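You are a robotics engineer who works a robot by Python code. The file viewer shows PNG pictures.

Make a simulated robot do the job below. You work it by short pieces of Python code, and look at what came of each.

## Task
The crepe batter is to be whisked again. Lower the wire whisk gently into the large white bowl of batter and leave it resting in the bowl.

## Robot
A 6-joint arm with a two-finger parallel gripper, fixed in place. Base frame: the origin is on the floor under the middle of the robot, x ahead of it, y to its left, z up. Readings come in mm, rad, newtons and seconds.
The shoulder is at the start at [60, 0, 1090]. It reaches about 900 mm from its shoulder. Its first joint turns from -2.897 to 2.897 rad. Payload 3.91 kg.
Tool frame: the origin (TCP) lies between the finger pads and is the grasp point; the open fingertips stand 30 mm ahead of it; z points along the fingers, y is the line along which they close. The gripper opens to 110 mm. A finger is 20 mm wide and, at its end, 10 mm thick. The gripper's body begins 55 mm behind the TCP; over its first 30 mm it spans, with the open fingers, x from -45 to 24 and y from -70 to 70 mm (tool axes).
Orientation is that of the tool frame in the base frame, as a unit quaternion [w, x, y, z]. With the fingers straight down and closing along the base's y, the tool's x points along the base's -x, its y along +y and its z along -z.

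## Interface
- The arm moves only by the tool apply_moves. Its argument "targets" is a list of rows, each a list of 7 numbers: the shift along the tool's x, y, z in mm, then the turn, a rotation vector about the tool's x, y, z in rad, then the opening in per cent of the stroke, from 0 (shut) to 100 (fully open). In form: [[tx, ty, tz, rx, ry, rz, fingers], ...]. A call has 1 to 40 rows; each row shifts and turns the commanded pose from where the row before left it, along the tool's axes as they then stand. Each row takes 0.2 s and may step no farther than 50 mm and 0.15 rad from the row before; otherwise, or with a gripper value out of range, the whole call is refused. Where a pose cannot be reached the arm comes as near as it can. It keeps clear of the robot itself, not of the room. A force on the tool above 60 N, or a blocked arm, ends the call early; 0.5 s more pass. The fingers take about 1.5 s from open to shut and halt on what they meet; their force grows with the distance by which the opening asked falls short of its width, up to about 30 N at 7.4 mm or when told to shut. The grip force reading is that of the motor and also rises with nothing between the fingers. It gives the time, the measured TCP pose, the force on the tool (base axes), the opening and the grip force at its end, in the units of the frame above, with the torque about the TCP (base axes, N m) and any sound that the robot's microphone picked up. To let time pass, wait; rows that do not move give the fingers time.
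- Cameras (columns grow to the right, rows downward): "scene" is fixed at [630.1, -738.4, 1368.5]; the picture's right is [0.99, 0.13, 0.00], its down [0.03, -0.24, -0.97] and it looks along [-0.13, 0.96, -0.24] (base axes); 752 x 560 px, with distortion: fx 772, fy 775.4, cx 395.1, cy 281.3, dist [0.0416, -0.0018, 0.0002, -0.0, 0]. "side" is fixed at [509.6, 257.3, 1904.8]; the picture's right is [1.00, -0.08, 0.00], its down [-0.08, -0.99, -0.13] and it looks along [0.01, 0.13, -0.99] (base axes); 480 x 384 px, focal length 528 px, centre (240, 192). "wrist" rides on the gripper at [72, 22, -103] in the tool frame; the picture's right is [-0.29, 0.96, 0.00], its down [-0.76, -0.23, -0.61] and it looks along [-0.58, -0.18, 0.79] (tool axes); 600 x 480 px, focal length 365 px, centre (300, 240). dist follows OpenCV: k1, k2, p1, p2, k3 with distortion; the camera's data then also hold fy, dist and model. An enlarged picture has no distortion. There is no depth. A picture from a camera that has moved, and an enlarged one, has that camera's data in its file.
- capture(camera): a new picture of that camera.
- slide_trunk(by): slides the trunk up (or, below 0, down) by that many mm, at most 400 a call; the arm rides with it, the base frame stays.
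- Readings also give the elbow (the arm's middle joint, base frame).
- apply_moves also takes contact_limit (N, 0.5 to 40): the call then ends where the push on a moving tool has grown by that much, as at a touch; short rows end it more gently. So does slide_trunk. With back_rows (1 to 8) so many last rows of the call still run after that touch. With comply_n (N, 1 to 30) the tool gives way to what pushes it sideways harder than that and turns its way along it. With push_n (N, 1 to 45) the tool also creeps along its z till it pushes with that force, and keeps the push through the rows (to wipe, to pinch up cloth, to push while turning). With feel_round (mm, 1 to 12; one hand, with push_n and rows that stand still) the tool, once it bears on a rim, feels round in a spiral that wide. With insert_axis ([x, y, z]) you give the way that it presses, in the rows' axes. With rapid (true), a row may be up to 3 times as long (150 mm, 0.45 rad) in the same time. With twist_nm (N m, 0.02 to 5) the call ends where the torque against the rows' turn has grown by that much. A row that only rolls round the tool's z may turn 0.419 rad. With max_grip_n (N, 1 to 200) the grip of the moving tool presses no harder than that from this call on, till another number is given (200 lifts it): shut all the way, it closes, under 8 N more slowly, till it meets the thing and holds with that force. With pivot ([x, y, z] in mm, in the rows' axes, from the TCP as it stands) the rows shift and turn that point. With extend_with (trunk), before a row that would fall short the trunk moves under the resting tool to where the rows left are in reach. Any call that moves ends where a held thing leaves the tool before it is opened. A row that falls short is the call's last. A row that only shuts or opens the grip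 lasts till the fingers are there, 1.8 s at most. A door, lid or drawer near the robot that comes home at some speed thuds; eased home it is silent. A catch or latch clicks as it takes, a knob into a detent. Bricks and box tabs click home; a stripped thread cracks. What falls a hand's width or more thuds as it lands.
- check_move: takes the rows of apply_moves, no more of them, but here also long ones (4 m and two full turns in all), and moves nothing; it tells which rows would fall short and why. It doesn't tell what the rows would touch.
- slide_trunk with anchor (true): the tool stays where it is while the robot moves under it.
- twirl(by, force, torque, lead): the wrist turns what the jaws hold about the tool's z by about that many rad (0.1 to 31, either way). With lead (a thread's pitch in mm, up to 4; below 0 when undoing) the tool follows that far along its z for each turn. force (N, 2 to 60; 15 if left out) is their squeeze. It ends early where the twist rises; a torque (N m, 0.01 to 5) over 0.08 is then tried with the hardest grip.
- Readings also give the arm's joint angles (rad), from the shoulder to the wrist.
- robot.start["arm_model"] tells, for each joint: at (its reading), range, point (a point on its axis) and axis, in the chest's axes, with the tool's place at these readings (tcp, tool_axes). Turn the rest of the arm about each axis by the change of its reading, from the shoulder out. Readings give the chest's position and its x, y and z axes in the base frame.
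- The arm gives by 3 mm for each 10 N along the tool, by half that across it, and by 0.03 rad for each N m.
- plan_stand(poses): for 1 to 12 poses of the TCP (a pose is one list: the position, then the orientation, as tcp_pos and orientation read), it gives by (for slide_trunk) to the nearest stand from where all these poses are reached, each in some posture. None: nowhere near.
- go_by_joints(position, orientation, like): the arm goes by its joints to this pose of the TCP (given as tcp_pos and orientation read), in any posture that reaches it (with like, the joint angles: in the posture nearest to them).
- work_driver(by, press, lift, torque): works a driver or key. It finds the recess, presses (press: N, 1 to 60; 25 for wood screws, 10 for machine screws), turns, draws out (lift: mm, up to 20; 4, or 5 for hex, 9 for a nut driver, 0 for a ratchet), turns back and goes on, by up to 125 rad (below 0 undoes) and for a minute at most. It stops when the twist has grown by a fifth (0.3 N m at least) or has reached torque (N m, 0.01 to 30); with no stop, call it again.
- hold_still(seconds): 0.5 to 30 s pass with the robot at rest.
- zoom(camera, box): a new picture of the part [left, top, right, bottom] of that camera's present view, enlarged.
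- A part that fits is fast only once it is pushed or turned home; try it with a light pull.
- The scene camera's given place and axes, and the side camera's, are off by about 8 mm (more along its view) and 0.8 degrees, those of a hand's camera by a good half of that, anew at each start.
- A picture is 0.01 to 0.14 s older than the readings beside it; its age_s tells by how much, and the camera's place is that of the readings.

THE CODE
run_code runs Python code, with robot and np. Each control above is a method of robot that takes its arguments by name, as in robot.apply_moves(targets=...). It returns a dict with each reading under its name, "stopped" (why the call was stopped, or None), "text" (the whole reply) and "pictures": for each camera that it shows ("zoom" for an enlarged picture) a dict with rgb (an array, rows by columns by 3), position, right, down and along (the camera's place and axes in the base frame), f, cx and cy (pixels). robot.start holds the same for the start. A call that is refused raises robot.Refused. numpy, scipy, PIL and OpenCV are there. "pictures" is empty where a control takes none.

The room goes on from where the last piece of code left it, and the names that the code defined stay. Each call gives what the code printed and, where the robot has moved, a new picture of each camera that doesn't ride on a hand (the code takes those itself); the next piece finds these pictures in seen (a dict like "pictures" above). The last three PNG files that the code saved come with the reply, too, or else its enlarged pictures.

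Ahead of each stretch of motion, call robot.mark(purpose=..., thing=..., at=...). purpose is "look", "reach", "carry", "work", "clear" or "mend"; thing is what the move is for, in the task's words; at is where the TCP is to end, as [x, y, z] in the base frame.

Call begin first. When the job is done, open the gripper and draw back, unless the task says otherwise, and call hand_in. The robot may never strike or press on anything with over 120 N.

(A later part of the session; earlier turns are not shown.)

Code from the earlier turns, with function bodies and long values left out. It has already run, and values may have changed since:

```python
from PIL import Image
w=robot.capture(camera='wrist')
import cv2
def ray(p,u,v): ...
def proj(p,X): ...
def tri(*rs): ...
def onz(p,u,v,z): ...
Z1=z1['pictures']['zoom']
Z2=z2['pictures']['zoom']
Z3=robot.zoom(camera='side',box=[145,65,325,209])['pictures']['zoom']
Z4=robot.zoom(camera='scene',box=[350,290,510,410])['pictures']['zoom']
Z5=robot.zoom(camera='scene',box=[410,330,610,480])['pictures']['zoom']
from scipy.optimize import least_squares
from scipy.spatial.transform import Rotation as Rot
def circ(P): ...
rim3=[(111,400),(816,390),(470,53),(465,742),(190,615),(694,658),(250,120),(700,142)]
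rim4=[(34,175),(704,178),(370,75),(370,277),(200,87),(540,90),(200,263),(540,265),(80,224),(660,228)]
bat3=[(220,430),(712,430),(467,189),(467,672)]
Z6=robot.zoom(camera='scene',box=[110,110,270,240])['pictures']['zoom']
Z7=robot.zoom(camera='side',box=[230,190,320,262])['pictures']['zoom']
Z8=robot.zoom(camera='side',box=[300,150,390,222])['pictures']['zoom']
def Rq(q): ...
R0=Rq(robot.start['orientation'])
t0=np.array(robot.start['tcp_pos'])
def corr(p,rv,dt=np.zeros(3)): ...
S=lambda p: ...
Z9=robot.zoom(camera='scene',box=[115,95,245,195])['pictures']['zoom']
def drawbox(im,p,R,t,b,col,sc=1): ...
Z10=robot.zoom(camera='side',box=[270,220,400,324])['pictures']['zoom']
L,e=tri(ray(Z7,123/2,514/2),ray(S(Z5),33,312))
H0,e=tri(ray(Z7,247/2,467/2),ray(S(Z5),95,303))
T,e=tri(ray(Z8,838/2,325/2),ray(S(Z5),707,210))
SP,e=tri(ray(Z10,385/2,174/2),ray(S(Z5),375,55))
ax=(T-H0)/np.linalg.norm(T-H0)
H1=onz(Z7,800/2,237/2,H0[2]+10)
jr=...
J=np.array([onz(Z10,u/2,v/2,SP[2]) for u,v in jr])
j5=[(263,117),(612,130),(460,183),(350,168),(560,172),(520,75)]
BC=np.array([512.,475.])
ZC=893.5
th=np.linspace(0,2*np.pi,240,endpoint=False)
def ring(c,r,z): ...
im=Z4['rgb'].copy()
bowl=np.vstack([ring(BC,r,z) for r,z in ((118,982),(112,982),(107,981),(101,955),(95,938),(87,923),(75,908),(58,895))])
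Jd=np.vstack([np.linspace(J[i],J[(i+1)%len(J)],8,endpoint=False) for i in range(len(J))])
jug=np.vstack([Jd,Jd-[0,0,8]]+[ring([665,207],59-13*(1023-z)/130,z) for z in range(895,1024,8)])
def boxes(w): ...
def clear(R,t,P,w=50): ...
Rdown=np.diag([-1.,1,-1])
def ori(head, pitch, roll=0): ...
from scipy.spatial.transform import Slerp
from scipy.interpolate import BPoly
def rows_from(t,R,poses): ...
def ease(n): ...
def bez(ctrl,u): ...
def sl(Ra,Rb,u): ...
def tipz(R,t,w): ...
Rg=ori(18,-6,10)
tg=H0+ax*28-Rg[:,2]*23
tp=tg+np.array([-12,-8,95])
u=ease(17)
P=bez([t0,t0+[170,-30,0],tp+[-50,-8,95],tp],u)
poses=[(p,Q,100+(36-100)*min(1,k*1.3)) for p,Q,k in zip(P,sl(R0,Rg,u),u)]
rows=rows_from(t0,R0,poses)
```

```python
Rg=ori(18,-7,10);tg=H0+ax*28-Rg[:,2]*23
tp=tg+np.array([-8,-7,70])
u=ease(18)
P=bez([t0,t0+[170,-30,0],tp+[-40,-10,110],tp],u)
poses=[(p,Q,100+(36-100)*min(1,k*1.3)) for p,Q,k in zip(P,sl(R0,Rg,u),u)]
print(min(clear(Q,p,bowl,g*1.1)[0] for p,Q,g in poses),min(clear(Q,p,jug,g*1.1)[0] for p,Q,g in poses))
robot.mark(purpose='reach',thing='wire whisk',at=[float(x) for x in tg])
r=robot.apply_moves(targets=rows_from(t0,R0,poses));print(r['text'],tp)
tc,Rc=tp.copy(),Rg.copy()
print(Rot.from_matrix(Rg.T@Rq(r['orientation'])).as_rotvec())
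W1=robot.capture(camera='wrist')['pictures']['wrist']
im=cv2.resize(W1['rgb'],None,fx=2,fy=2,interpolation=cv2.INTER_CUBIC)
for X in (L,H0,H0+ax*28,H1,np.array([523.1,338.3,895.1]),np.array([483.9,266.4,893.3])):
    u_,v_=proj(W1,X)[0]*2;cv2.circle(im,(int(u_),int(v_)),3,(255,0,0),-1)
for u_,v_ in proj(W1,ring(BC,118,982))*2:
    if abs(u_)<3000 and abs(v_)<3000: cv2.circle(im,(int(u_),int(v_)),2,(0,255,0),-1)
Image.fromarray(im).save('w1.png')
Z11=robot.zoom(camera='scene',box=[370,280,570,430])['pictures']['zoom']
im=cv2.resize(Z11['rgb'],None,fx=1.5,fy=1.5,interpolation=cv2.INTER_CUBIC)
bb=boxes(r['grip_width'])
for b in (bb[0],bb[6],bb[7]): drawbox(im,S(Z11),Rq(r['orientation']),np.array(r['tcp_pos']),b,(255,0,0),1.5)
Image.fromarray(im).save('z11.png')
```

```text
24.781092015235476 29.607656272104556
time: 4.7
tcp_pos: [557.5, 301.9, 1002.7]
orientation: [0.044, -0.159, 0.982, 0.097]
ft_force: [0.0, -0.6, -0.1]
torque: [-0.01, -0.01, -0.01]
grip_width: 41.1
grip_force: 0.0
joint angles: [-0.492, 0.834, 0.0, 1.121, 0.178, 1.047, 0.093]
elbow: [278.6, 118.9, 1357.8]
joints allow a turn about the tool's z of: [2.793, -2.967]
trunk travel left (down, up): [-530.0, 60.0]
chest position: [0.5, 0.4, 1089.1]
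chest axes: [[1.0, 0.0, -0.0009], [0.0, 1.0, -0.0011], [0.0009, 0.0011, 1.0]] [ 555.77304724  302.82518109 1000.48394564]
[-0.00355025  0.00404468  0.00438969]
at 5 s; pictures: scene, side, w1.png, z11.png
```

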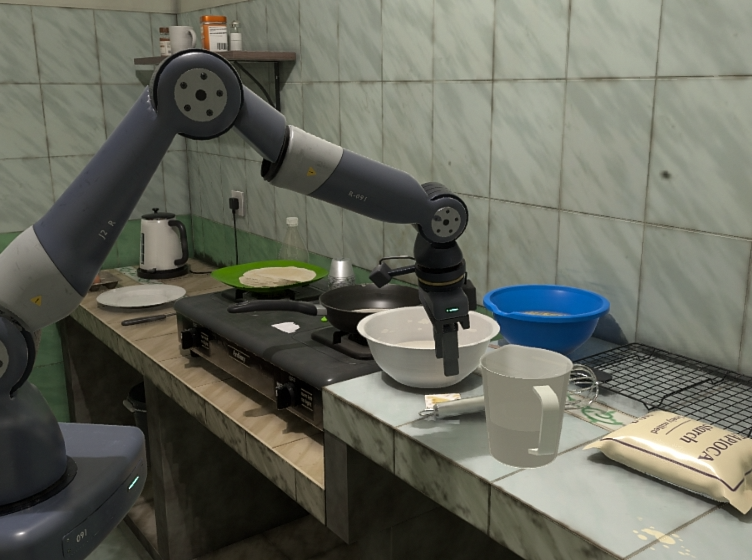

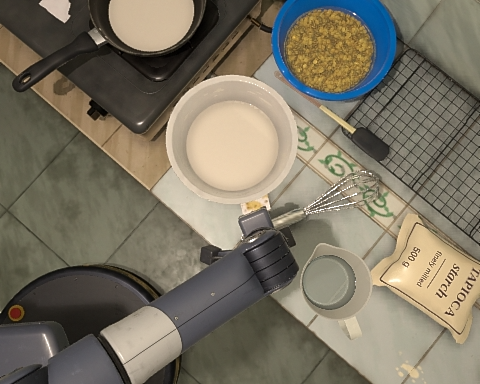

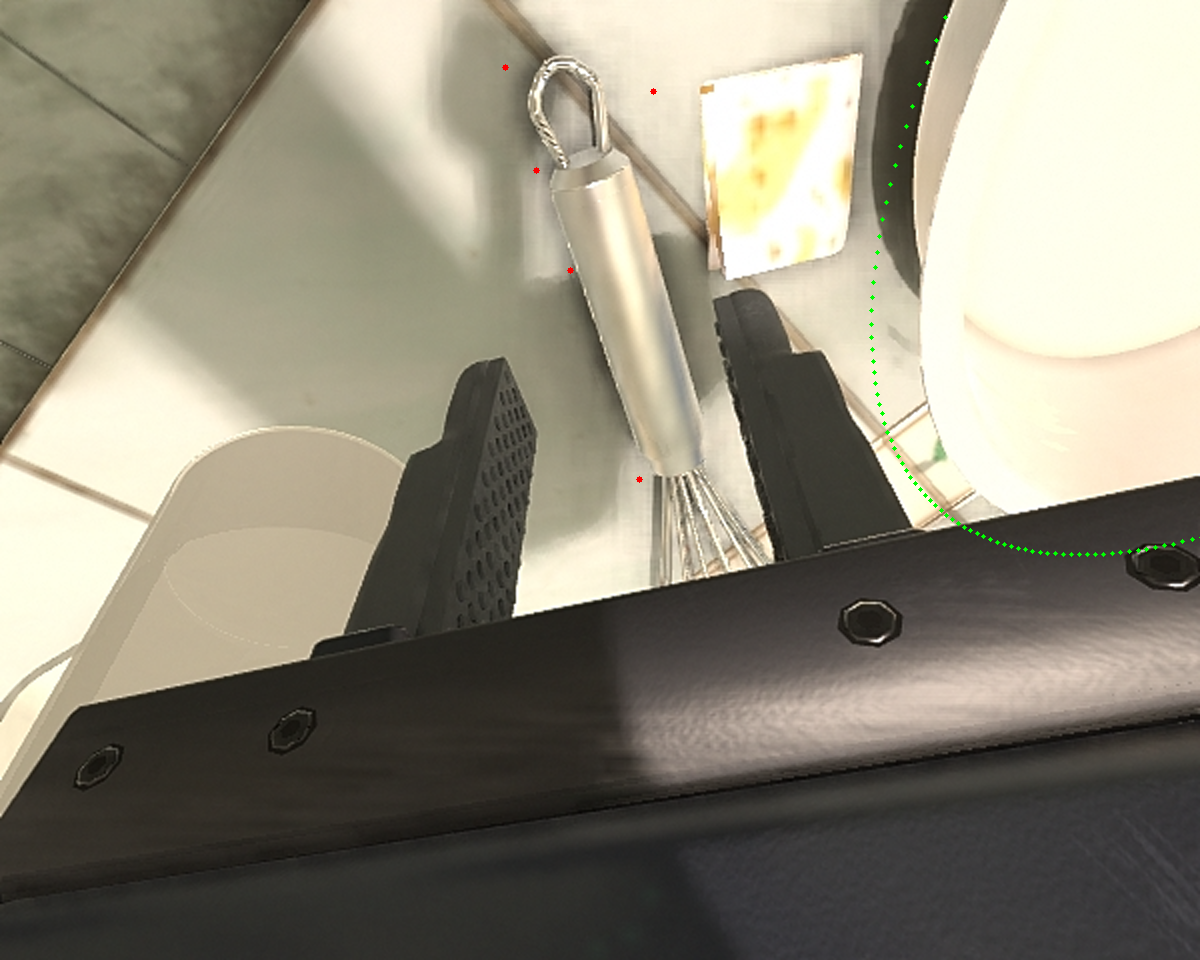

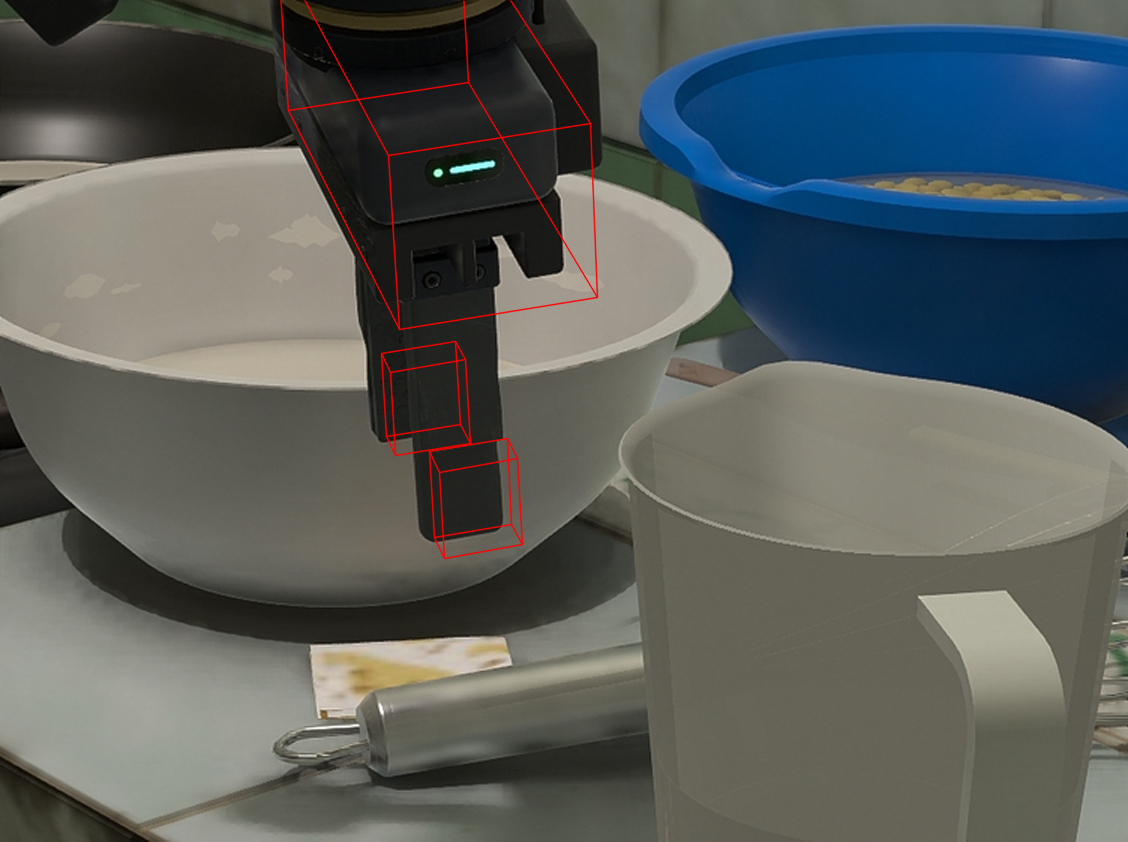

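```python
t1=np.array(r['tcp_pos']);R1=Rq(r['orientation']);w1=r['grip_width']
def gam(a,g=0.55): return (255*(a/255.)**g).astype(np.uint8)
ZA=robot.zoom(camera='wrist',box=[170,10,470,250])['pictures']['zoom']
im=cv2.resize(ZA['rgb'],None,fx=2,fy=2,interpolation=cv2.INTER_CUBIC)
for b in (bb[6],bb[7]): drawbox(im,ZA,R1,t1,b,(255,0,0),2)
Image.fromarray(im).save('za.png')
ZB=robot.zoom(camera='scene',box=[385,335,515,432])['pictures']['zoom']
Image.fromarray(cv2.resize(gam(ZB['rgb']),None,fx=1.5,fy=1.5,interpolation=cv2.INTER_CUBIC)).save('zb.png')
ZS=robot.zoom(camera='side',box=[190,185,310,281])['pictures']['zoom']
im=cv2.resize(gam(ZS['rgb'],.7),None,fx=2,fy=2,interpolation=cv2.INTER_CUBIC)
for b in (bb[0],bb[1]): drawbox(im,ZS,R1,t1,b,(255,0,0),2)
Image.fromarray(im).save('zs.png')
print(ZA['rgb'].shape,ZB['rgb'].shape)
print(R1.T@(W1['position']-t1))
```

```text
(480, 600, 3) (561, 752, 3)
[  71.81124332   22.89382387 -101.88502423]
at 5 s; pictures: za.png, zb.png, zs.png
```

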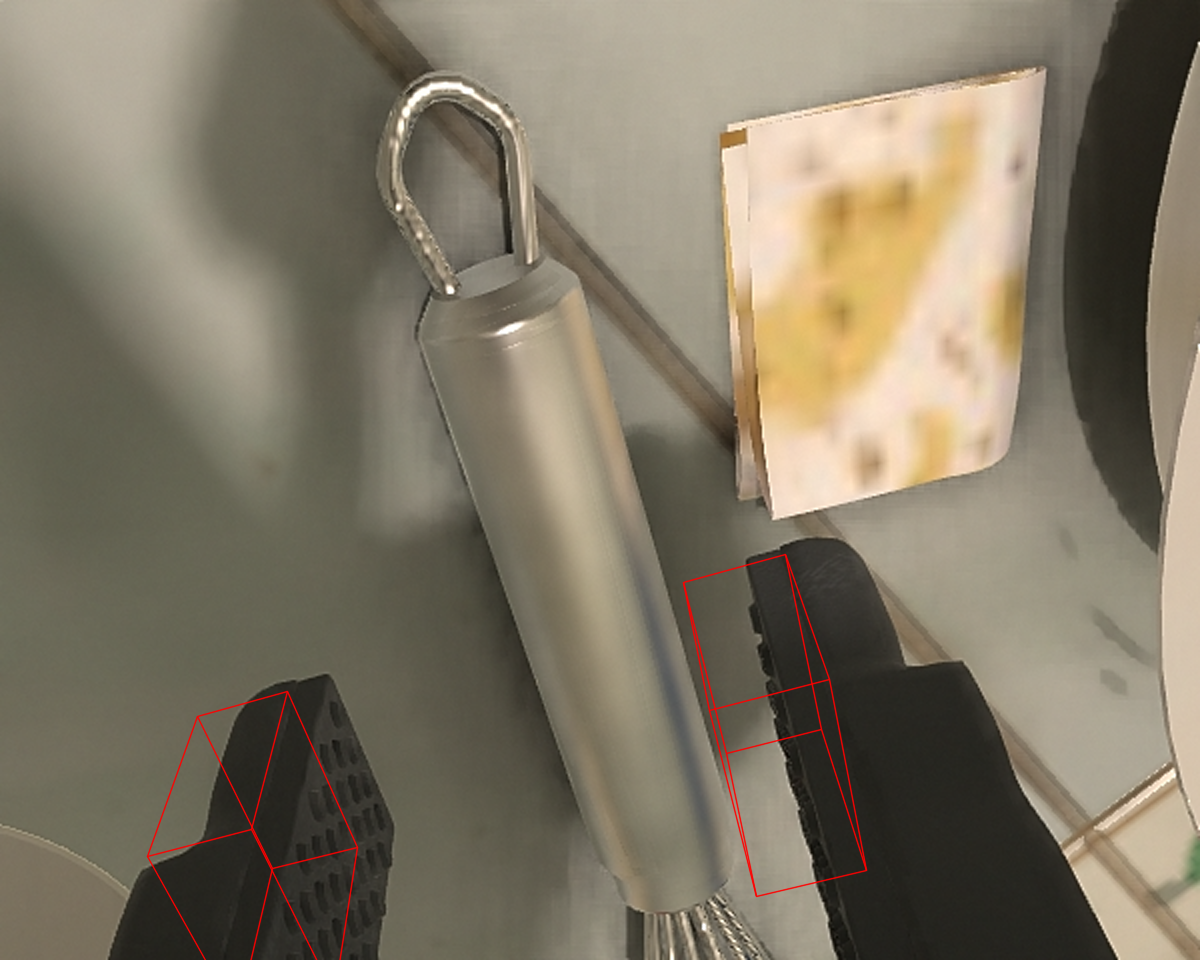

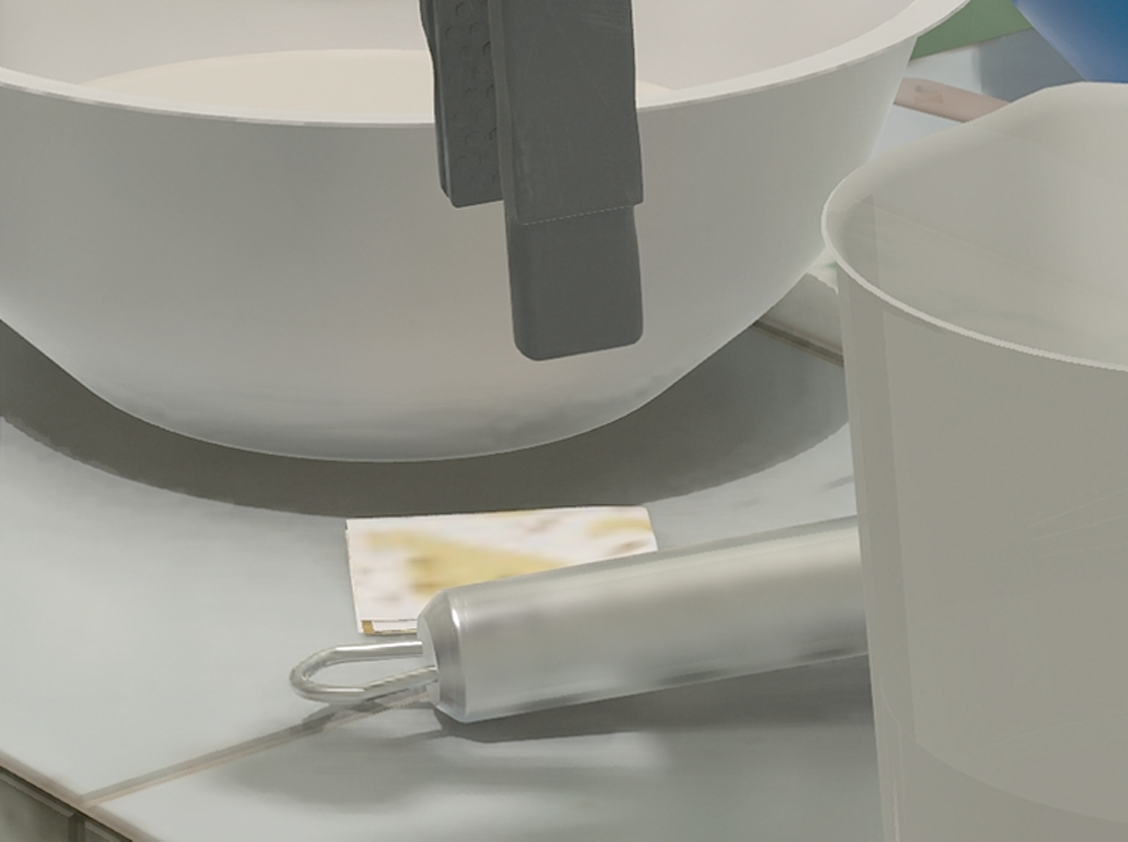

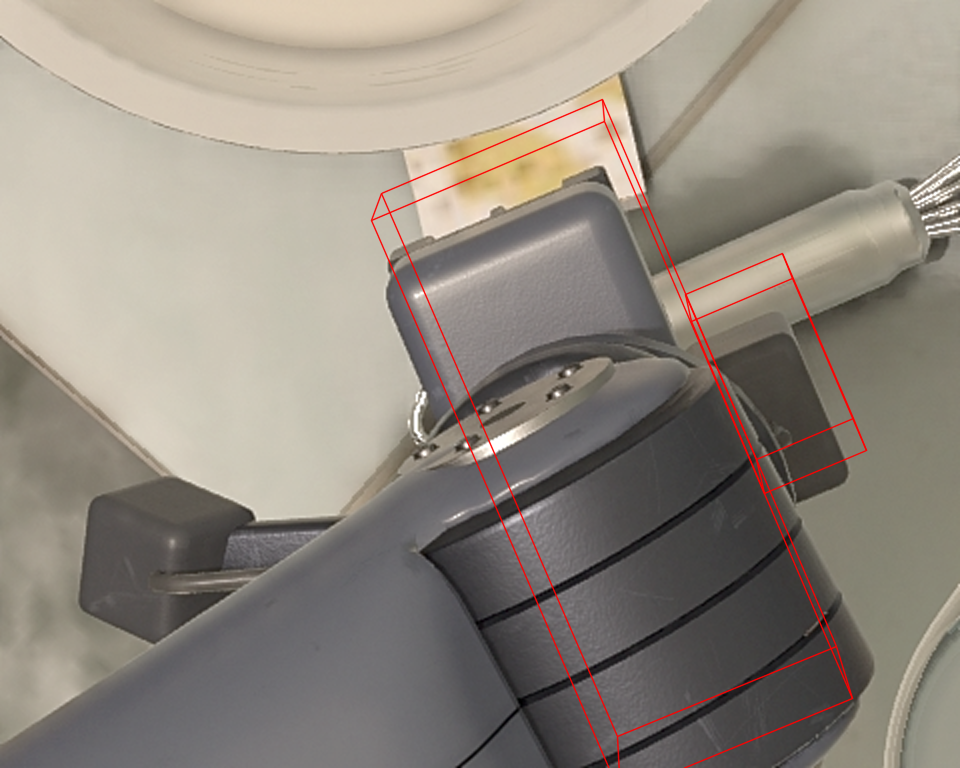

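```python
W0=w['pictures']['wrist']
def cams(x):
    Sc=lambda p:corr(p,x[0:3],x[3:6]);Sd=lambda p:corr(p,x[6:9],x[9:12])
    def Wr(p,R,t):
        q=dict(p);M=Rot.from_rotvec(x[12:15]).as_matrix()
        for k in('right','down','along'): q[k]=R@M@(R1.T@W1[k])
        q['position']=t+R@(np.array([72,22.5,-103])+x[15:18]);return q
    return Sc,Sd,Wr
names=['loop','h0','card','card2','card3','tile','tile2','tile3','tip','spl1','spl2']
X0=np.array([L,H0,[523,338,895],[512,375,897],[575,352,898],[484,266,893],[610,150,893],[660,430,893],T,[498,570,960],[580,542,958]],float)
def res(x,verbose=False):
    Sc,Sd,Wr=cams(x);a,B,y1,y2,zs,b,zb=x[18:25];bx,by,bz,br=x[25:29];X=dict(zip(names,x[29:].reshape(-1,3)))
    o=[]
    def ob(p,P,uv,sc,mm,tag=''):
        d=(P-p['position'])@p['along'];e=(proj(p,P)[0]-np.array(uv)/sc)*d/p['f']
        if verbose: print(tag,uv,e.round(1))
        o.extend(e/mm)
    A0=lambda v:t0+R0@np.array(v);A1=lambda v:t1+R1@np.array(v)
    za=Wr(ZA,R1,t1);w0=Wr(W0,R0,t0);ww=Wr(W1,R1,t1);h=w1/2
    ob(za,A1([a,-h,30]),(330,674),2,.5);ob(za,A1([-a,-h,30]),(394,828),2,.5);ob(za,A1([a,h,30]),(746,560),2,.5)
    for v,uv in (([a,-55,30],(175,199)),([-a,-55,30],(196,236)),([a,55,30],(449,124)),([-a,55,30],(451,167))): ob(w0,A0(v),uv,1,.7)
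    for v,uv in (([24,-B,zb],(75,708)),([24,-y2,zs],(98,766)),([24,-y1,zs],(292,730)),([24,y1,zs],(870,622)),([24,y2,zs],(1163,566))): ob(ww,A1(v),uv,2,.5)
    for v,uv in (([a,55,30],(396,464)),([-a,55,30],(447,465)),([0,-64,30],(286,522))): ob(Sc(Z6),A0(v),uv,1,2)
    for v,uv in (([-24,-B,zb],(582,646)),([24,-B,zb],(331,642))): ob(Sc(Z9),A0(v),uv,1.5,2)
    for v,uv in (([0,-h-8,30],(583,353)),([a,h,30],(453,208))): ob(Sc(ZB),A1(v),uv,1.5,.6)
    ob(Sc(Z11),A1([-24,-B,zb]),(564,273),1.5,1)
    for v,uv in (([24,B,zb],(388,254)),([-24,B,zb],(604,165)),([-44,b,-92],(787,330)),([-44,-b,-92],(849,482))): ob(Sd(ZS),A1(v),uv,2,1)
    for n,l in dict(loop=[(za,(440,88),2),(Sd(Z7),(131,511),2),(Sc(ZB),(297,680),1.5)],
        h0=[(za,(487,282),2),(Sd(Z7),(247,469),2),(Sc(ZB),(428,664),1.5)],
        card=[(za,(720,134),2),(Sd(Z7),(149,295),2),(Sc(ZB),(364,636),1.5)],
        card2=[(za,(1046,68),2),(Sc(ZB),(347,520),1.5)],card3=[(za,(773,520),2),(Sd(Z7),(436,203),2)],
        tile=[(Sd(Z1),(3,299),1),(Sc(Z2),(136,400),1)],tile2=[(ww,(5,452),2),(Sc(Z2),(375,538),1)],tile3=[(za,(1088,840),2),(Sd(Z8),(68,150),2)],
        tip=[(Sd(Z8),(838,325),2),(Sc(Z5),(707,210),1)],spl1=[(Sd(Z3),(397,133),2),(Sc(Z4),(348,147),1)],spl2=[(Sd(Z3),(643,195),2),(Sc(Z4),(567,187),1)]).items():
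        for p,uv,sc in l: ob(p,X[n],uv,sc,.8,n)
    o+=[(X['tile'][2]-X['tile2'][2])/.5,(X['tile'][2]-X['tile3'][2])/.5]
    for p,l,sc,sg in ((Sd(Z3),rim3,2,1),(Sc(Z4),rim4,1,2),(ww,[(1003,0),(947,160),(919,335),(935,432),(985,503)],2,1)):
        for u_,v_ in l:
            q=onz(p,u_/sc,v_/sc,bz);o.append((np.hypot(q[0]-bx,q[1]-by)-br)/sg)
    if verbose: print(np.round(o[-23:],1))
    o+=list(x[0:3]/.012)+list(x[3:6]/8)+list(x[6:9]/.012)+list(x[9:12]/8)+list(x[12:15]/.008)+list(x[15:18]/5)+[(a-10)/1,(zb+55)/1]
    return np.array(o)
x0=np.r_[np.zeros(18),10,57,25,50,-63,16,-55,512,480,982,118,X0.ravel()]
s=least_squares(res,x0,x_scale='jac');x=s.x;res(x,True)
np.set_printoptions(suppress=True,precision=3)
print(s.cost,x[:18],x[18:25],x[25:29]);XX=dict(zip(names,x[29:].reshape(-1,3)))
for k,v in XX.items():print(k,v.round(1))
Sc,Sd,Wr=cams(x)
```

```text
(330, 674) [ 0.4 -0.1]
 (394, 828) [ 0.5 -0.2]
 (746, 560) [-0.6  0.1]
 (175, 199) [0.4 0.4]
 (196, 236) [ 0.3 -0.4]
 (449, 124) [-0.1  0.1]
 (451, 167) [0.2 1.3]
 (75, 708) [-0.4 -0.3]
 (98, 766) [-0.   0.1]
 (292, 730) [-0.1  0. ]
 (870, 622) [-0.1 -0.1]
 (1163, 566) [-0.  -0.1]
 (396, 464) [-1.  -0.2]
 (447, 465) [-1.8 -0.2]
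 (286, 522) [-1.2 -0.1]
 (582, 646) [ 1.3 -0. ]
 (331, 642) [-1.3 -0.1]
 (583, 353) [-0.5 -0.4]
 (453, 208) [0.1 0.5]
 (564, 273) [ 0.8 -0.1]
 (388, 254) [-0.1  0.9]
 (604, 165) [1.  0.3]
 (787, 330) [-0.5 -0.5]
 (849, 482) [-0.2 -0.6]
loop (440, 88) [-0.1  0.2]
loop (131, 511) [-0.6 -0. ]
loop (297, 680) [0.4 0. ]
h0 (487, 282) [-0.2 -0.4]
h0 (247, 469) [ 0.1 -0.1]
h0 (428, 664) [ 0.4 -0.2]
card (720, 134) [-0.3 -0.1]
card (149, 295) [ 0.2 -0.2]
card (364, 636) [-0.1 -0.1]
card2 (1046, 68) [0.1 0.3]
card2 (347, 520) [-0.3  0.1]
card3 (773, 520) [-0.4  0.3]
card3 (436, 203) [-0.3 -0.4]
tile (3, 299) [-0.1 -0.1]
tile (136, 400) [0.1 0.3]
tile2 (5, 452) [-0.2  0.2]
tile2 (375, 538) [-0.  -0.6]
tile3 (1088, 840) [-0.1 -0.9]
tile3 (68, 150) [ 0.7 -0.1]
tip (838, 325) [ 0.1 -0. ]
tip (707, 210) [-0.1  0. ]
spl1 (397, 133) [-0.5  0.1]
spl1 (348, 147) [ 0.5 -0. ]
spl2 (643, 195) [ 0.1 -0. ]
spl2 (567, 187) [-0.1  0. ]
[-0.3 -0.2 -0.1 -0.2 -0.3 -0.2  0.8 -0.2 -0.1 -0.  -0.4 -0.5 -0.6  0.5
  0.5 -0.4 -0.1 -0.7  0.7  0.   0.1  0.3  0.4]
17.21837268243394 [ -0.009  -0.002   0.012   3.935 -13.253   0.293   0.008  -0.004   0.007
  -1.432   0.286   1.208   0.001   0.004   0.001  -2.502  -5.135   2.46 ] [  9.511  53.636  24.526  44.627 -63.302  15.811 -54.753] [514.089 484.507 975.814 119.573]
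loop [519.6 308.6 895.1]
h0 [541.5 314.4 897.1]
card [526.7 348.  886.8]
card2 [518.8 392.5 889.8]
card3 [578.9 360.  896.4]
tile [486.5 274.7 885.6]
tile2 [627.2 135.3 885.3]
tile3 [657.7 444.1 885.8]
tip [786.  396.4 918.9]
spl1 [497.2 585.  951.7]
spl2 [582.5 557.3 948.2]
at 5 s; pictures: none, as the robot has not moved
```

```python
H0=XX['h0'];T=XX['tip'];ZC=885.6;BC=x[25:27].copy();ZR=x[27]
ax=(T-H0)/np.linalg.norm(T-H0);print(ax,np.degrees(np.arctan2(ax[1],ax[0])),np.degrees(np.arcsin(ax[2])),np.linalg.norm(T-H0))
for z in (1012,1015,1018,1021):
    print(z,circ(np.array([onz(Sc(Z5),u_,v_,z) for u_,v_ in j5])),circ(np.array([onz(Sd(Z10),u_/2,v_/2,z) for u_,v_ in jr[8:]])))
ZJ=1018
J=np.array([onz(Sd(Z10),u_/2,v_/2,ZJ) for u_,v_ in jr]);JC,JR,_=circ(J[8:])
Jd=np.vstack([np.linspace(J[i],J[(i+1)%len(J)],8,endpoint=False) for i in range(len(J))])
jug=np.vstack([Jd,Jd-[0,0,8]]+[ring(JC,JR-13*(ZJ-z)/130,z) for z in range(888,ZJ,8)])
prof=((119.6,976),(113,976),(108.5,975),(102.5,948),(96.5,931),(88,916),(76,900),(59,887))
bowl=np.vstack([ring(BC,r_,z) for r_,z in prof])
card=np.linspace(XX['card']+[0,0,3],XX['card3'],30)
def boxes(w):
    h=w/2
    return [[(-24,24),(-55,55),(-100,-54)],[(-45,-24),(-18,18),(-95,-58)],[(-40,40),(-40,40),(-230,-100)],[(40,100),(5,45),(-135,-92)],
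            [(-12,12),(h,h+15),(-55,5)],[(-12,12),(-h-15,-h),(-55,5)],[(-10,10),(h,h+10),(5,30)],[(-10,10),(-h-10,-h),(5,30)]]
for s_ in (26,30,34):
  for pitch in (-5,-8):
    for roll in (4,6,8):
        R=ori(18.3,pitch,roll);t=H0+ax*s_-R[:,2]*22.5
        print(s_,pitch,roll,[round(min(clear(R,t+[0,0,dz],O,37)[0] for dz in range(0,130,5))) for O in (bowl,jug,card)],round(tipz(R,t,37)-ZC,1))
# check of the handle's axis in the hand picture
za=Wr(ZA,R1,t1)
for a_,b_ in (((440,400),(600,350)),((590,830),(722,790))):
    d=ray(za,a_[0]/2,a_[1]/2)[1]+ray(za,b_[0]/2,b_[1]/2)[1];d/=np.linalg.norm(d)
    n=np.cross(d,ax);n/=np.linalg.norm(n);print('axis miss',(H0-za['position'])@n)
```

```text
[0.945 0.317 0.084] 18.545270802524705 4.82180055921954 258.7909385613319
1012 (array([669.316, 232.394]), np.float64(60.7992952325996), np.float64(0.34626396514580976)) (array([670.489, 214.6  ]), np.float64(59.898192818995255), np.float64(0.3611838453016711))
1015 (array([669.019, 224.119]), np.float64(60.28808003325818), np.float64(0.3433524938647122)) (array([669.944, 214.744]), np.float64(59.697193873706), np.float64(0.35997182923664967))
1018 (array([668.723, 215.845]), np.float64(59.776864833910835), np.float64(0.3404410225835951)) (array([669.399, 214.888]), np.float64(59.49619492841313), np.float64(0.3587598131716348))
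1021 (array([668.426, 207.571]), np.float64(59.26564963455587), np.float64(0.33752955130250056)) (array([668.855, 215.033]), np.float64(59.295195983124025), np.float64(0.35754779710663104))
26 -5 4 [3, 28, 4] 3.4
26 -5 6 [6, 25, 4] 2.4
26 -5 8 [9, 21, 4] 1.5
26 -8 4 [3, 31, 4] 2.9
26 -8 6 [6, 28, 4] 2.0
26 -8 8 [9, 24, 4] 1.0
30 -5 4 [3, 26, 3] 3.7
30 -5 6 [6, 22, 3] 2.8
30 -5 8 [9, 19, 4] 1.8
30 -8 4 [3, 29, 3] 3.3
30 -8 6 [6, 26, 3] 2.3
30 -8 8 [9, 22, 4] 1.4
34 -5 4 [3, 24, 3] 4.1
34 -5 6 [6, 20, 3] 3.1
34 -5 8 [9, 17, 3] 2.1
34 -8 4 [3, 27, 3] 3.6
34 -8 6 [6, 24, 3] 2.6
34 -8 8 [9, 20, 3] 1.7
axis miss 0.5113197615904439
axis miss 0.9189365713542693
at 5 s; pictures: none, as the robot has not moved
```

```python
Rg=ori(18.4,-6,10);SG=32;DG=23.3
tg=H0+ax*SG-Rg[:,2]*DG
u=ease(8)
P=bez([t1,tg-Rg[:,2]*35,tg],u)
poses=[(p,Q,32) for p,Q in zip(P,sl(R1,Rg,u))]
print(tg,[round(min(clear(Q,p,O,38)[0] for p,Q,g in poses),1) for O in (bowl,jug,card)],tipz(Rg,tg,37)-ZC)
robot.mark(purpose='reach',thing='wire whisk',at=[float(v) for v in tg])
r=robot.apply_moves(targets=rows_from(t1,R1,poses));print(r['text'])
t2=np.array(r['tcp_pos']);R2=Rq(r['orientation'])
print('handle in tool',R2.T@(H0+ax*SG-t2),tipz(R2,t2,r['grip_width'])-ZC)
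W2=robot.capture(camera='wrist')['pictures']['wrist']
Image.fromarray(cv2.resize(W2['rgb'],None,fx=1.5,fy=1.5,interpolation=cv2.INTER_CUBIC)).save('w2.png')
Zx=robot.zoom(camera='scene',box=[385,335,515,432])['pictures']['zoom']
Image.fromarray(gam(Zx['rgb'],.7)).save('zx.png')
```

```text
[570.764 319.943 922.616] [np.float64(13.1), np.float64(15.2), np.float64(4.5)] 1.6663449588305639
time: 6.6
tcp_pos: [570.4, 319.9, 922.0]
orientation: [0.041, -0.164, 0.981, 0.094]
ft_force: [-0.3, -0.3, -0.7]
torque: [-0.01, 0.0, 0.02]
grip_width: 35.1
grip_force: 0.1
joint angles: [-0.508, 1.004, 0.0, 1.065, 0.188, 0.937, 0.077]
elbow: [312.3, 143.3, 1310.4]
joints allow a turn about the tool's z of: [2.793, -2.967]
trunk travel left (down, up): [-530.0, 60.0]
chest position: [0.6, 0.5, 1089.1]
chest axes: [[1.0, 0.0, -0.0011], [0.0, 1.0, -0.0012], [0.0011, 0.0012, 1.0]]
handle in tool [-0.271  0.061 22.723] 1.2066072932482257
at 7 s; pictures: scene, side, w2.png, zx.png
```

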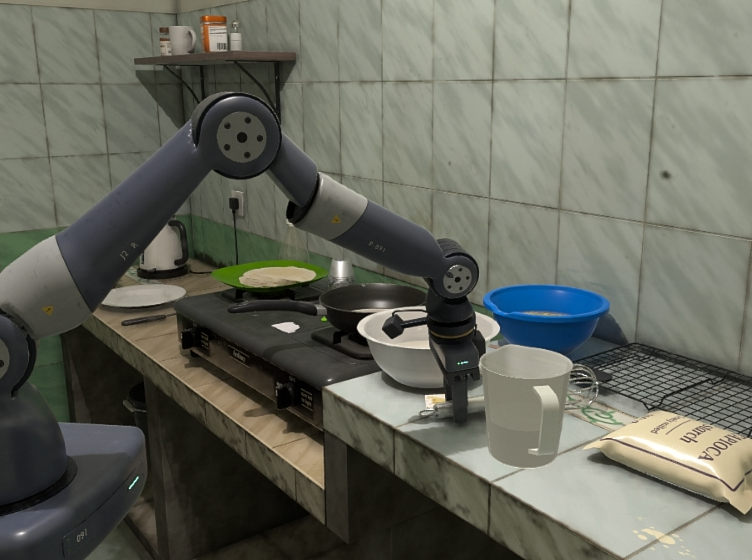

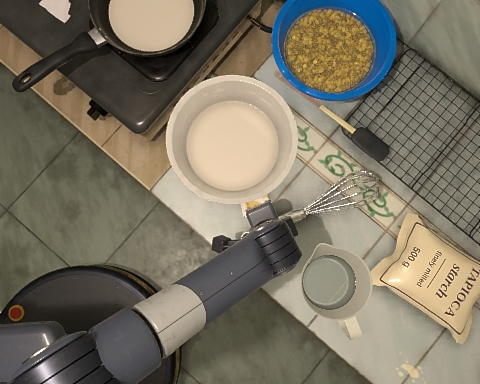

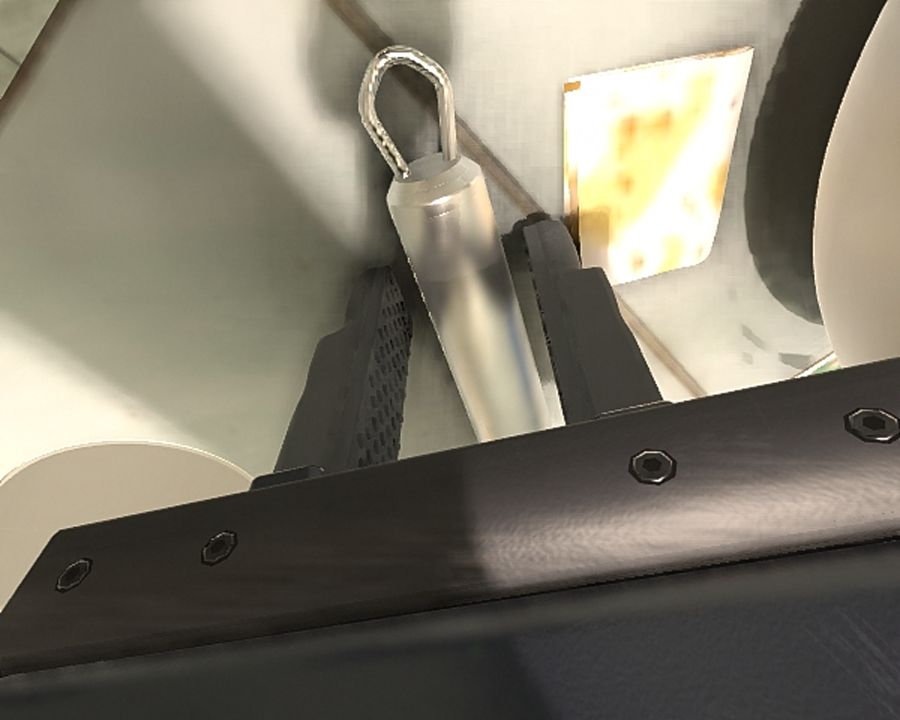

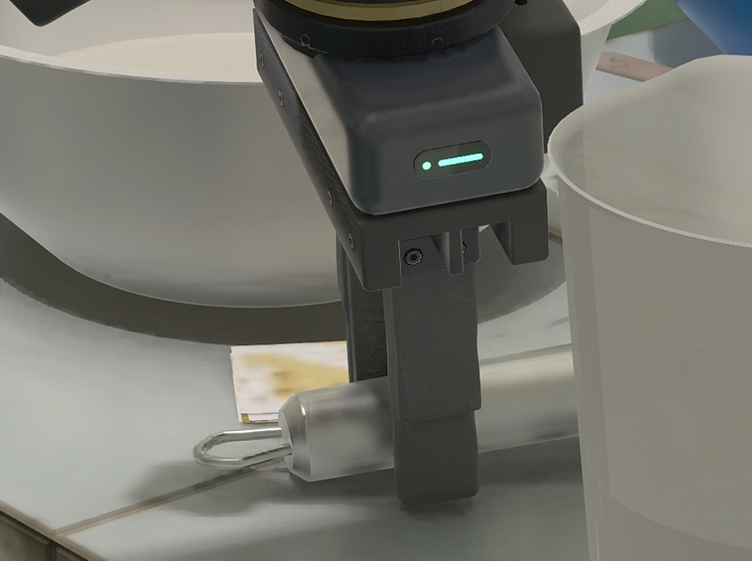

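```python
robot.mark(purpose='reach',thing='wire whisk',at=[float(v) for v in tg])
r=robot.apply_moves(targets=[[0,0,0,0,0,0,0]]);print(r['text'])
t2=np.array(r['tcp_pos']);R2=Rq(r['orientation'])
W3=robot.capture(camera='wrist')['pictures']['wrist']
Image.fromarray(cv2.resize(W3['rgb'],None,fx=1.5,fy=1.5,interpolation=cv2.INTER_CUBIC)).save('w3.png')
up=[(45,625),(250,465),(400,338),(490,272),(560,233),(620,213),(680,208),(730,222),(780,252),(820,287)]
lo=[(846,385),(835,470),(800,525),(750,562),(690,587),(600,608),(400,640),(65,690)]
pr=[]
for u_,v_ in up+lo:
    o,d=ray(Sd(Z8),u_/2,v_/2);k=np.linalg.lstsq(np.c_[ax,-d],o-H0,rcond=None)[0]
    pr.append((k[0],np.linalg.norm(H0+ax*k[0]-o-d*k[1])))
print(np.round(pr,1).tolist())
print('inner rim',circ(np.array([onz(Sd(Z3),u_/2,v_/2,975) for u_,v_ in [(145,400),(783,395),(467,86),(467,711)]])))
for z in (916,920,924):
    print('batter',z,circ(np.array([onz(Sd(Z3),u_/2,v_/2,z) for u_,v_ in bat3])),onz(Sc(Z4),370,236,z))
im=cv2.resize(gam(Z4['rgb'],.7),None,fx=1.5,fy=1.5,interpolation=cv2.INTER_CUBIC)
for r_,z in ((119.6,976),(108.5,972),(102.5,948),(96.5,931),(88,916),(74,899),(58,886)):
    for u_,v_ in proj(Sc(Z4),ring(BC,r_,z))*1.5: cv2.circle(im,(int(round(u_)),int(round(v_))),0,(255,0,0),-1)
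Image.fromarray(im).save('b.png')
```

```text
time: 7.4
tcp_pos: [570.5, 320.1, 921.9]
orientation: [0.04, -0.165, 0.981, 0.094]
ft_force: [0.5, -0.3, 0.5]
mean force: [0.08, -0.08, 0.4]
torque: [0.0, 0.04, 0.02]
grip_width: 22.3
grip_force: 30.0
joint angles: [-0.508, 1.005, 0.0, 1.061, 0.187, 0.941, 0.073]
elbow: [316.7, 141.0, 1311.4]
joints allow a turn about the tool's z of: [2.793, -2.967]
trunk travel left (down, up): [-530.0, 60.0]
chest position: [0.6, 0.5, 1089.0]
chest axes: [[1.0, 0.0, -0.001], [0.0, 1.0, -0.0012], [0.001, 0.0012, 1.0]]
[[108.4, 6.3], [153.3, 18.2], [186.8, 28.5], [206.1, 33.0], [220.2, 34.5], [231.4, 33.6], [241.5, 30.2], [248.6, 24.4], [254.6, 16.0], [258.6, 7.5], [255.6, 10.2], [247.6, 23.3], [237.9, 29.8], [227.2, 32.4], [215.7, 32.3], [199.7, 29.5], [165.1, 20.8], [107.1, 5.7]]
inner rim (array([514.262, 484.052]), np.float64(108.22857359582999), np.float64(0.16588688501333335))
batter 916 (array([514.432, 485.874]), np.float64(88.62328628564678), np.float64(0.15642758912332502)) [505.67  584.596 916.   ]
batter 920 (array([514.406, 484.952]), np.float64(88.265215139294), np.float64(0.15579556329231115)) [506.804 572.791 920.   ]
batter 924 (array([514.381, 484.03 ]), np.float64(87.90714399294113), np.float64(0.15516353746131978)) [507.938 560.987 924.   ]
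at 7 s; pictures: scene, side, w3.png, b.png
```

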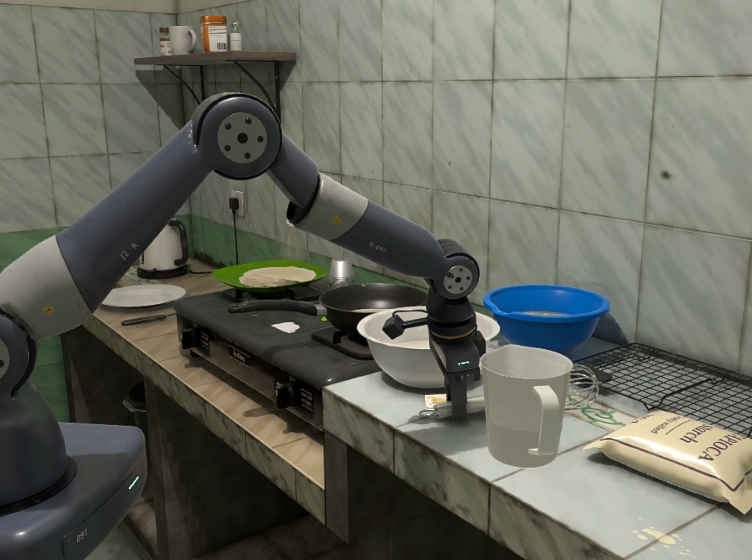

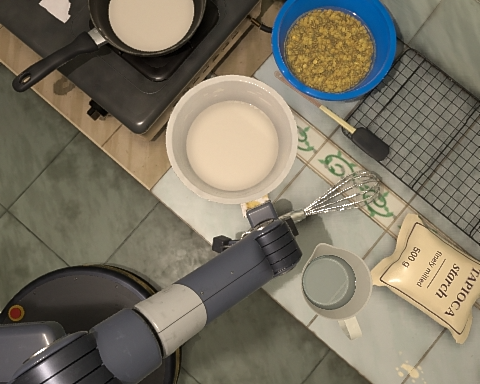

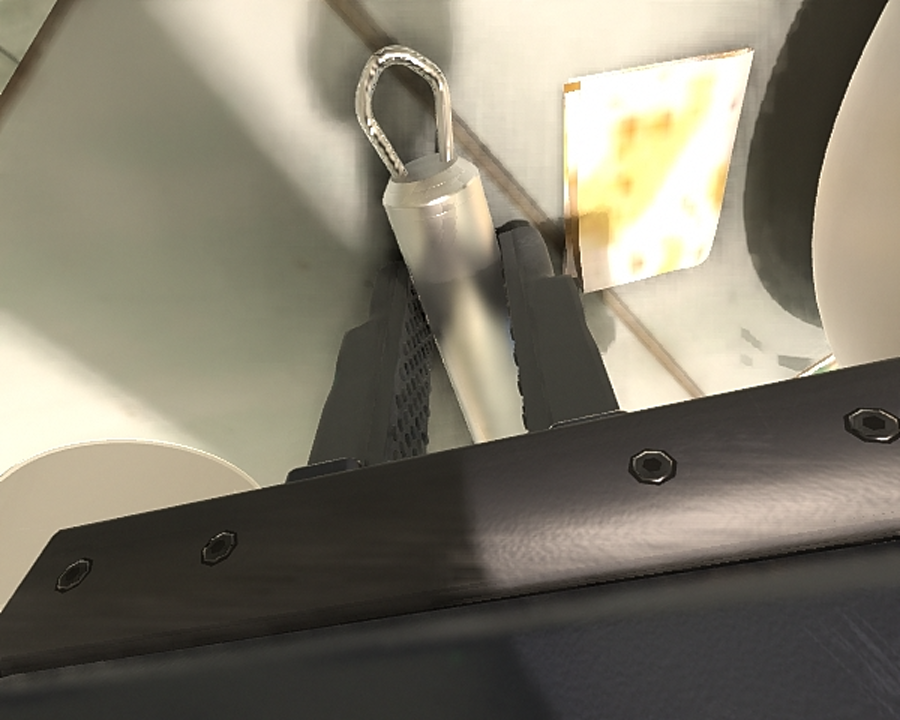

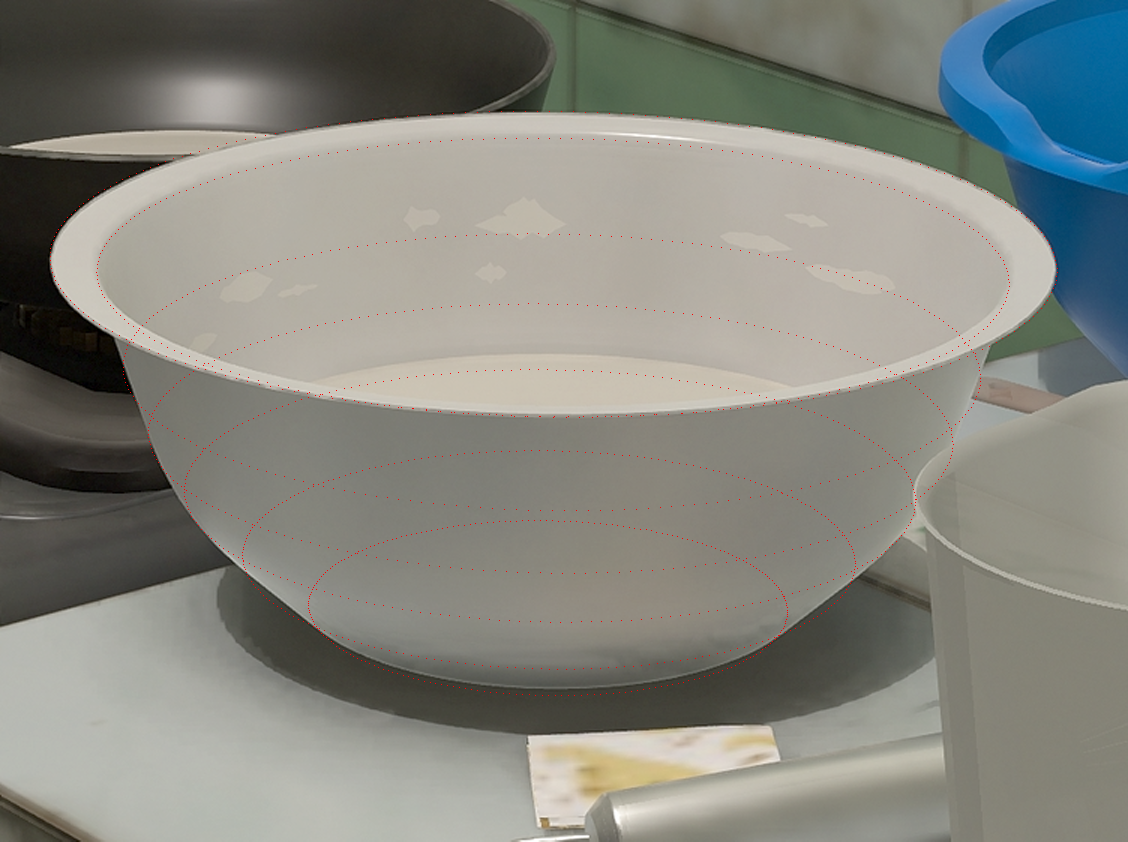

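```python
wp=[(-24,3),(-15,10),(0,9),(4,11.7)]+[(s_,11.7) for s_ in range(8,106,3)]+[(108,6),(153,18),(187,27.7),(206,32),(213,33),(220,33.6),(226,33.5),(231,32.8),(236,31.2),(241,29),(245,26.3),(248,24),(252,18.5),(255,13.5),(258.6,2)]
ph=np.linspace(0,2*np.pi,36,endpoint=False)
def whisk_pts(h0,a):
    e1=np.cross(a,[0,1,0]);e1/=np.linalg.norm(e1);e2=np.cross(a,e1)
    return np.vstack([h0+a*s_+r_*(np.outer(np.cos(ph),e1)+np.outer(np.sin(ph),e2)) for s_,r_ in wp]),np.repeat([s_ for s_,_ in wp],36)
h0t=R2.T@(H0-t2);axt=R2.T@ax;print(h0t,axt)
WT,WS=whisk_pts(h0t,axt)
from scipy.spatial import cKDTree
kb,kj=cKDTree(bowl),cKDTree(jug)
tl=t2+np.array([-30,8,135])
u=ease(9)
P=bez([t2,t2-R2[:,2]*45,t2+[-15,-14,105],tl],u)
poses=[(p,Q,0) for p,Q in zip(P,sl(R2,ori(18.4,-3,8),u**2))]
print([round(min(clear(Q,p,O,23)[0] for p,Q,g in poses),1) for O in (bowl,jug)],[round(min(k.query(WT@Q.T+p)[0].min() for p,Q,g in poses),1) for k in (kb,kj)])
robot.mark(purpose='carry',thing='wire whisk',at=[394.,444.,1019.])
r=robot.apply_moves(targets=rows_from(t2,R2,poses));print(r['text'])
t3=np.array(r['tcp_pos']);R3=Rq(r['orientation'])
def show(t,R,boxs,boxd):
    out=[]
    for n,cam,C,bx,sc in (('s1','scene',Sc,boxs,1.5),('s2','side',Sd,boxd,2)):
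        p=robot.zoom(camera=cam,box=bx)['pictures']['zoom'];out.append(p)
        im=cv2.resize(gam(p['rgb'],.8),None,fx=sc,fy=sc,interpolation=cv2.INTER_CUBIC)
        for s_ in (-24,0,106,258.6):
            u_,v_=proj(C(p),R@(h0t+axt*s_)+t)[0]*sc;cv2.circle(im,(int(round(u_)),int(round(v_))),3,(255,0,0),-1)
        for u_,v_ in proj(C(p),ring(BC,119.6,975.8)[::4])*sc: cv2.circle(im,(int(round(u_)),int(round(v_))),1,(0,200,0),-1)
        Image.fromarray(im).save(n+'.png')
    p=robot.capture(camera='wrist')['pictures']['wrist'];out.append(p)
    Image.fromarray(cv2.resize(p['rgb'],None,fx=1.5,fy=1.5,interpolation=cv2.INTER_CUBIC)).save('s3.png')
    return out
V3=show(t3,R3,[350,250,610,445],[190,130,400,298])
```

```text
[31.816  0.059 21.775] [-1.    -0.004  0.025]
[np.float64(15.6), np.float64(15.7)] [np.float64(42.4), np.float64(53.9)]
time: 9.7
tcp_pos: [539.9, 329.2, 1057.7]
orientation: [0.015, -0.163, 0.984, 0.073]
ft_force: [0.7, -0.3, -0.7]
torque: [-0.03, 0.0, 0.03]
grip_width: 22.3
grip_force: 30.1
joint angles: [-0.557, 0.803, 0.0, 0.988, 0.129, 1.267, 0.195]
elbow: [265.7, 128.1, 1362.6]
joints allow a turn about the tool's z of: [2.793, -3.142]
trunk travel left (down, up): [-530.0, 60.0]
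chest position: [0.5, 0.5, 1089.1]
chest axes: [[1.0, 0.0, -0.0009], [0.0, 1.0, -0.0012], [0.0009, 0.0012, 1.0]]
at 10 s; pictures: scene, side, s1.png, s2.png, s3.png
```

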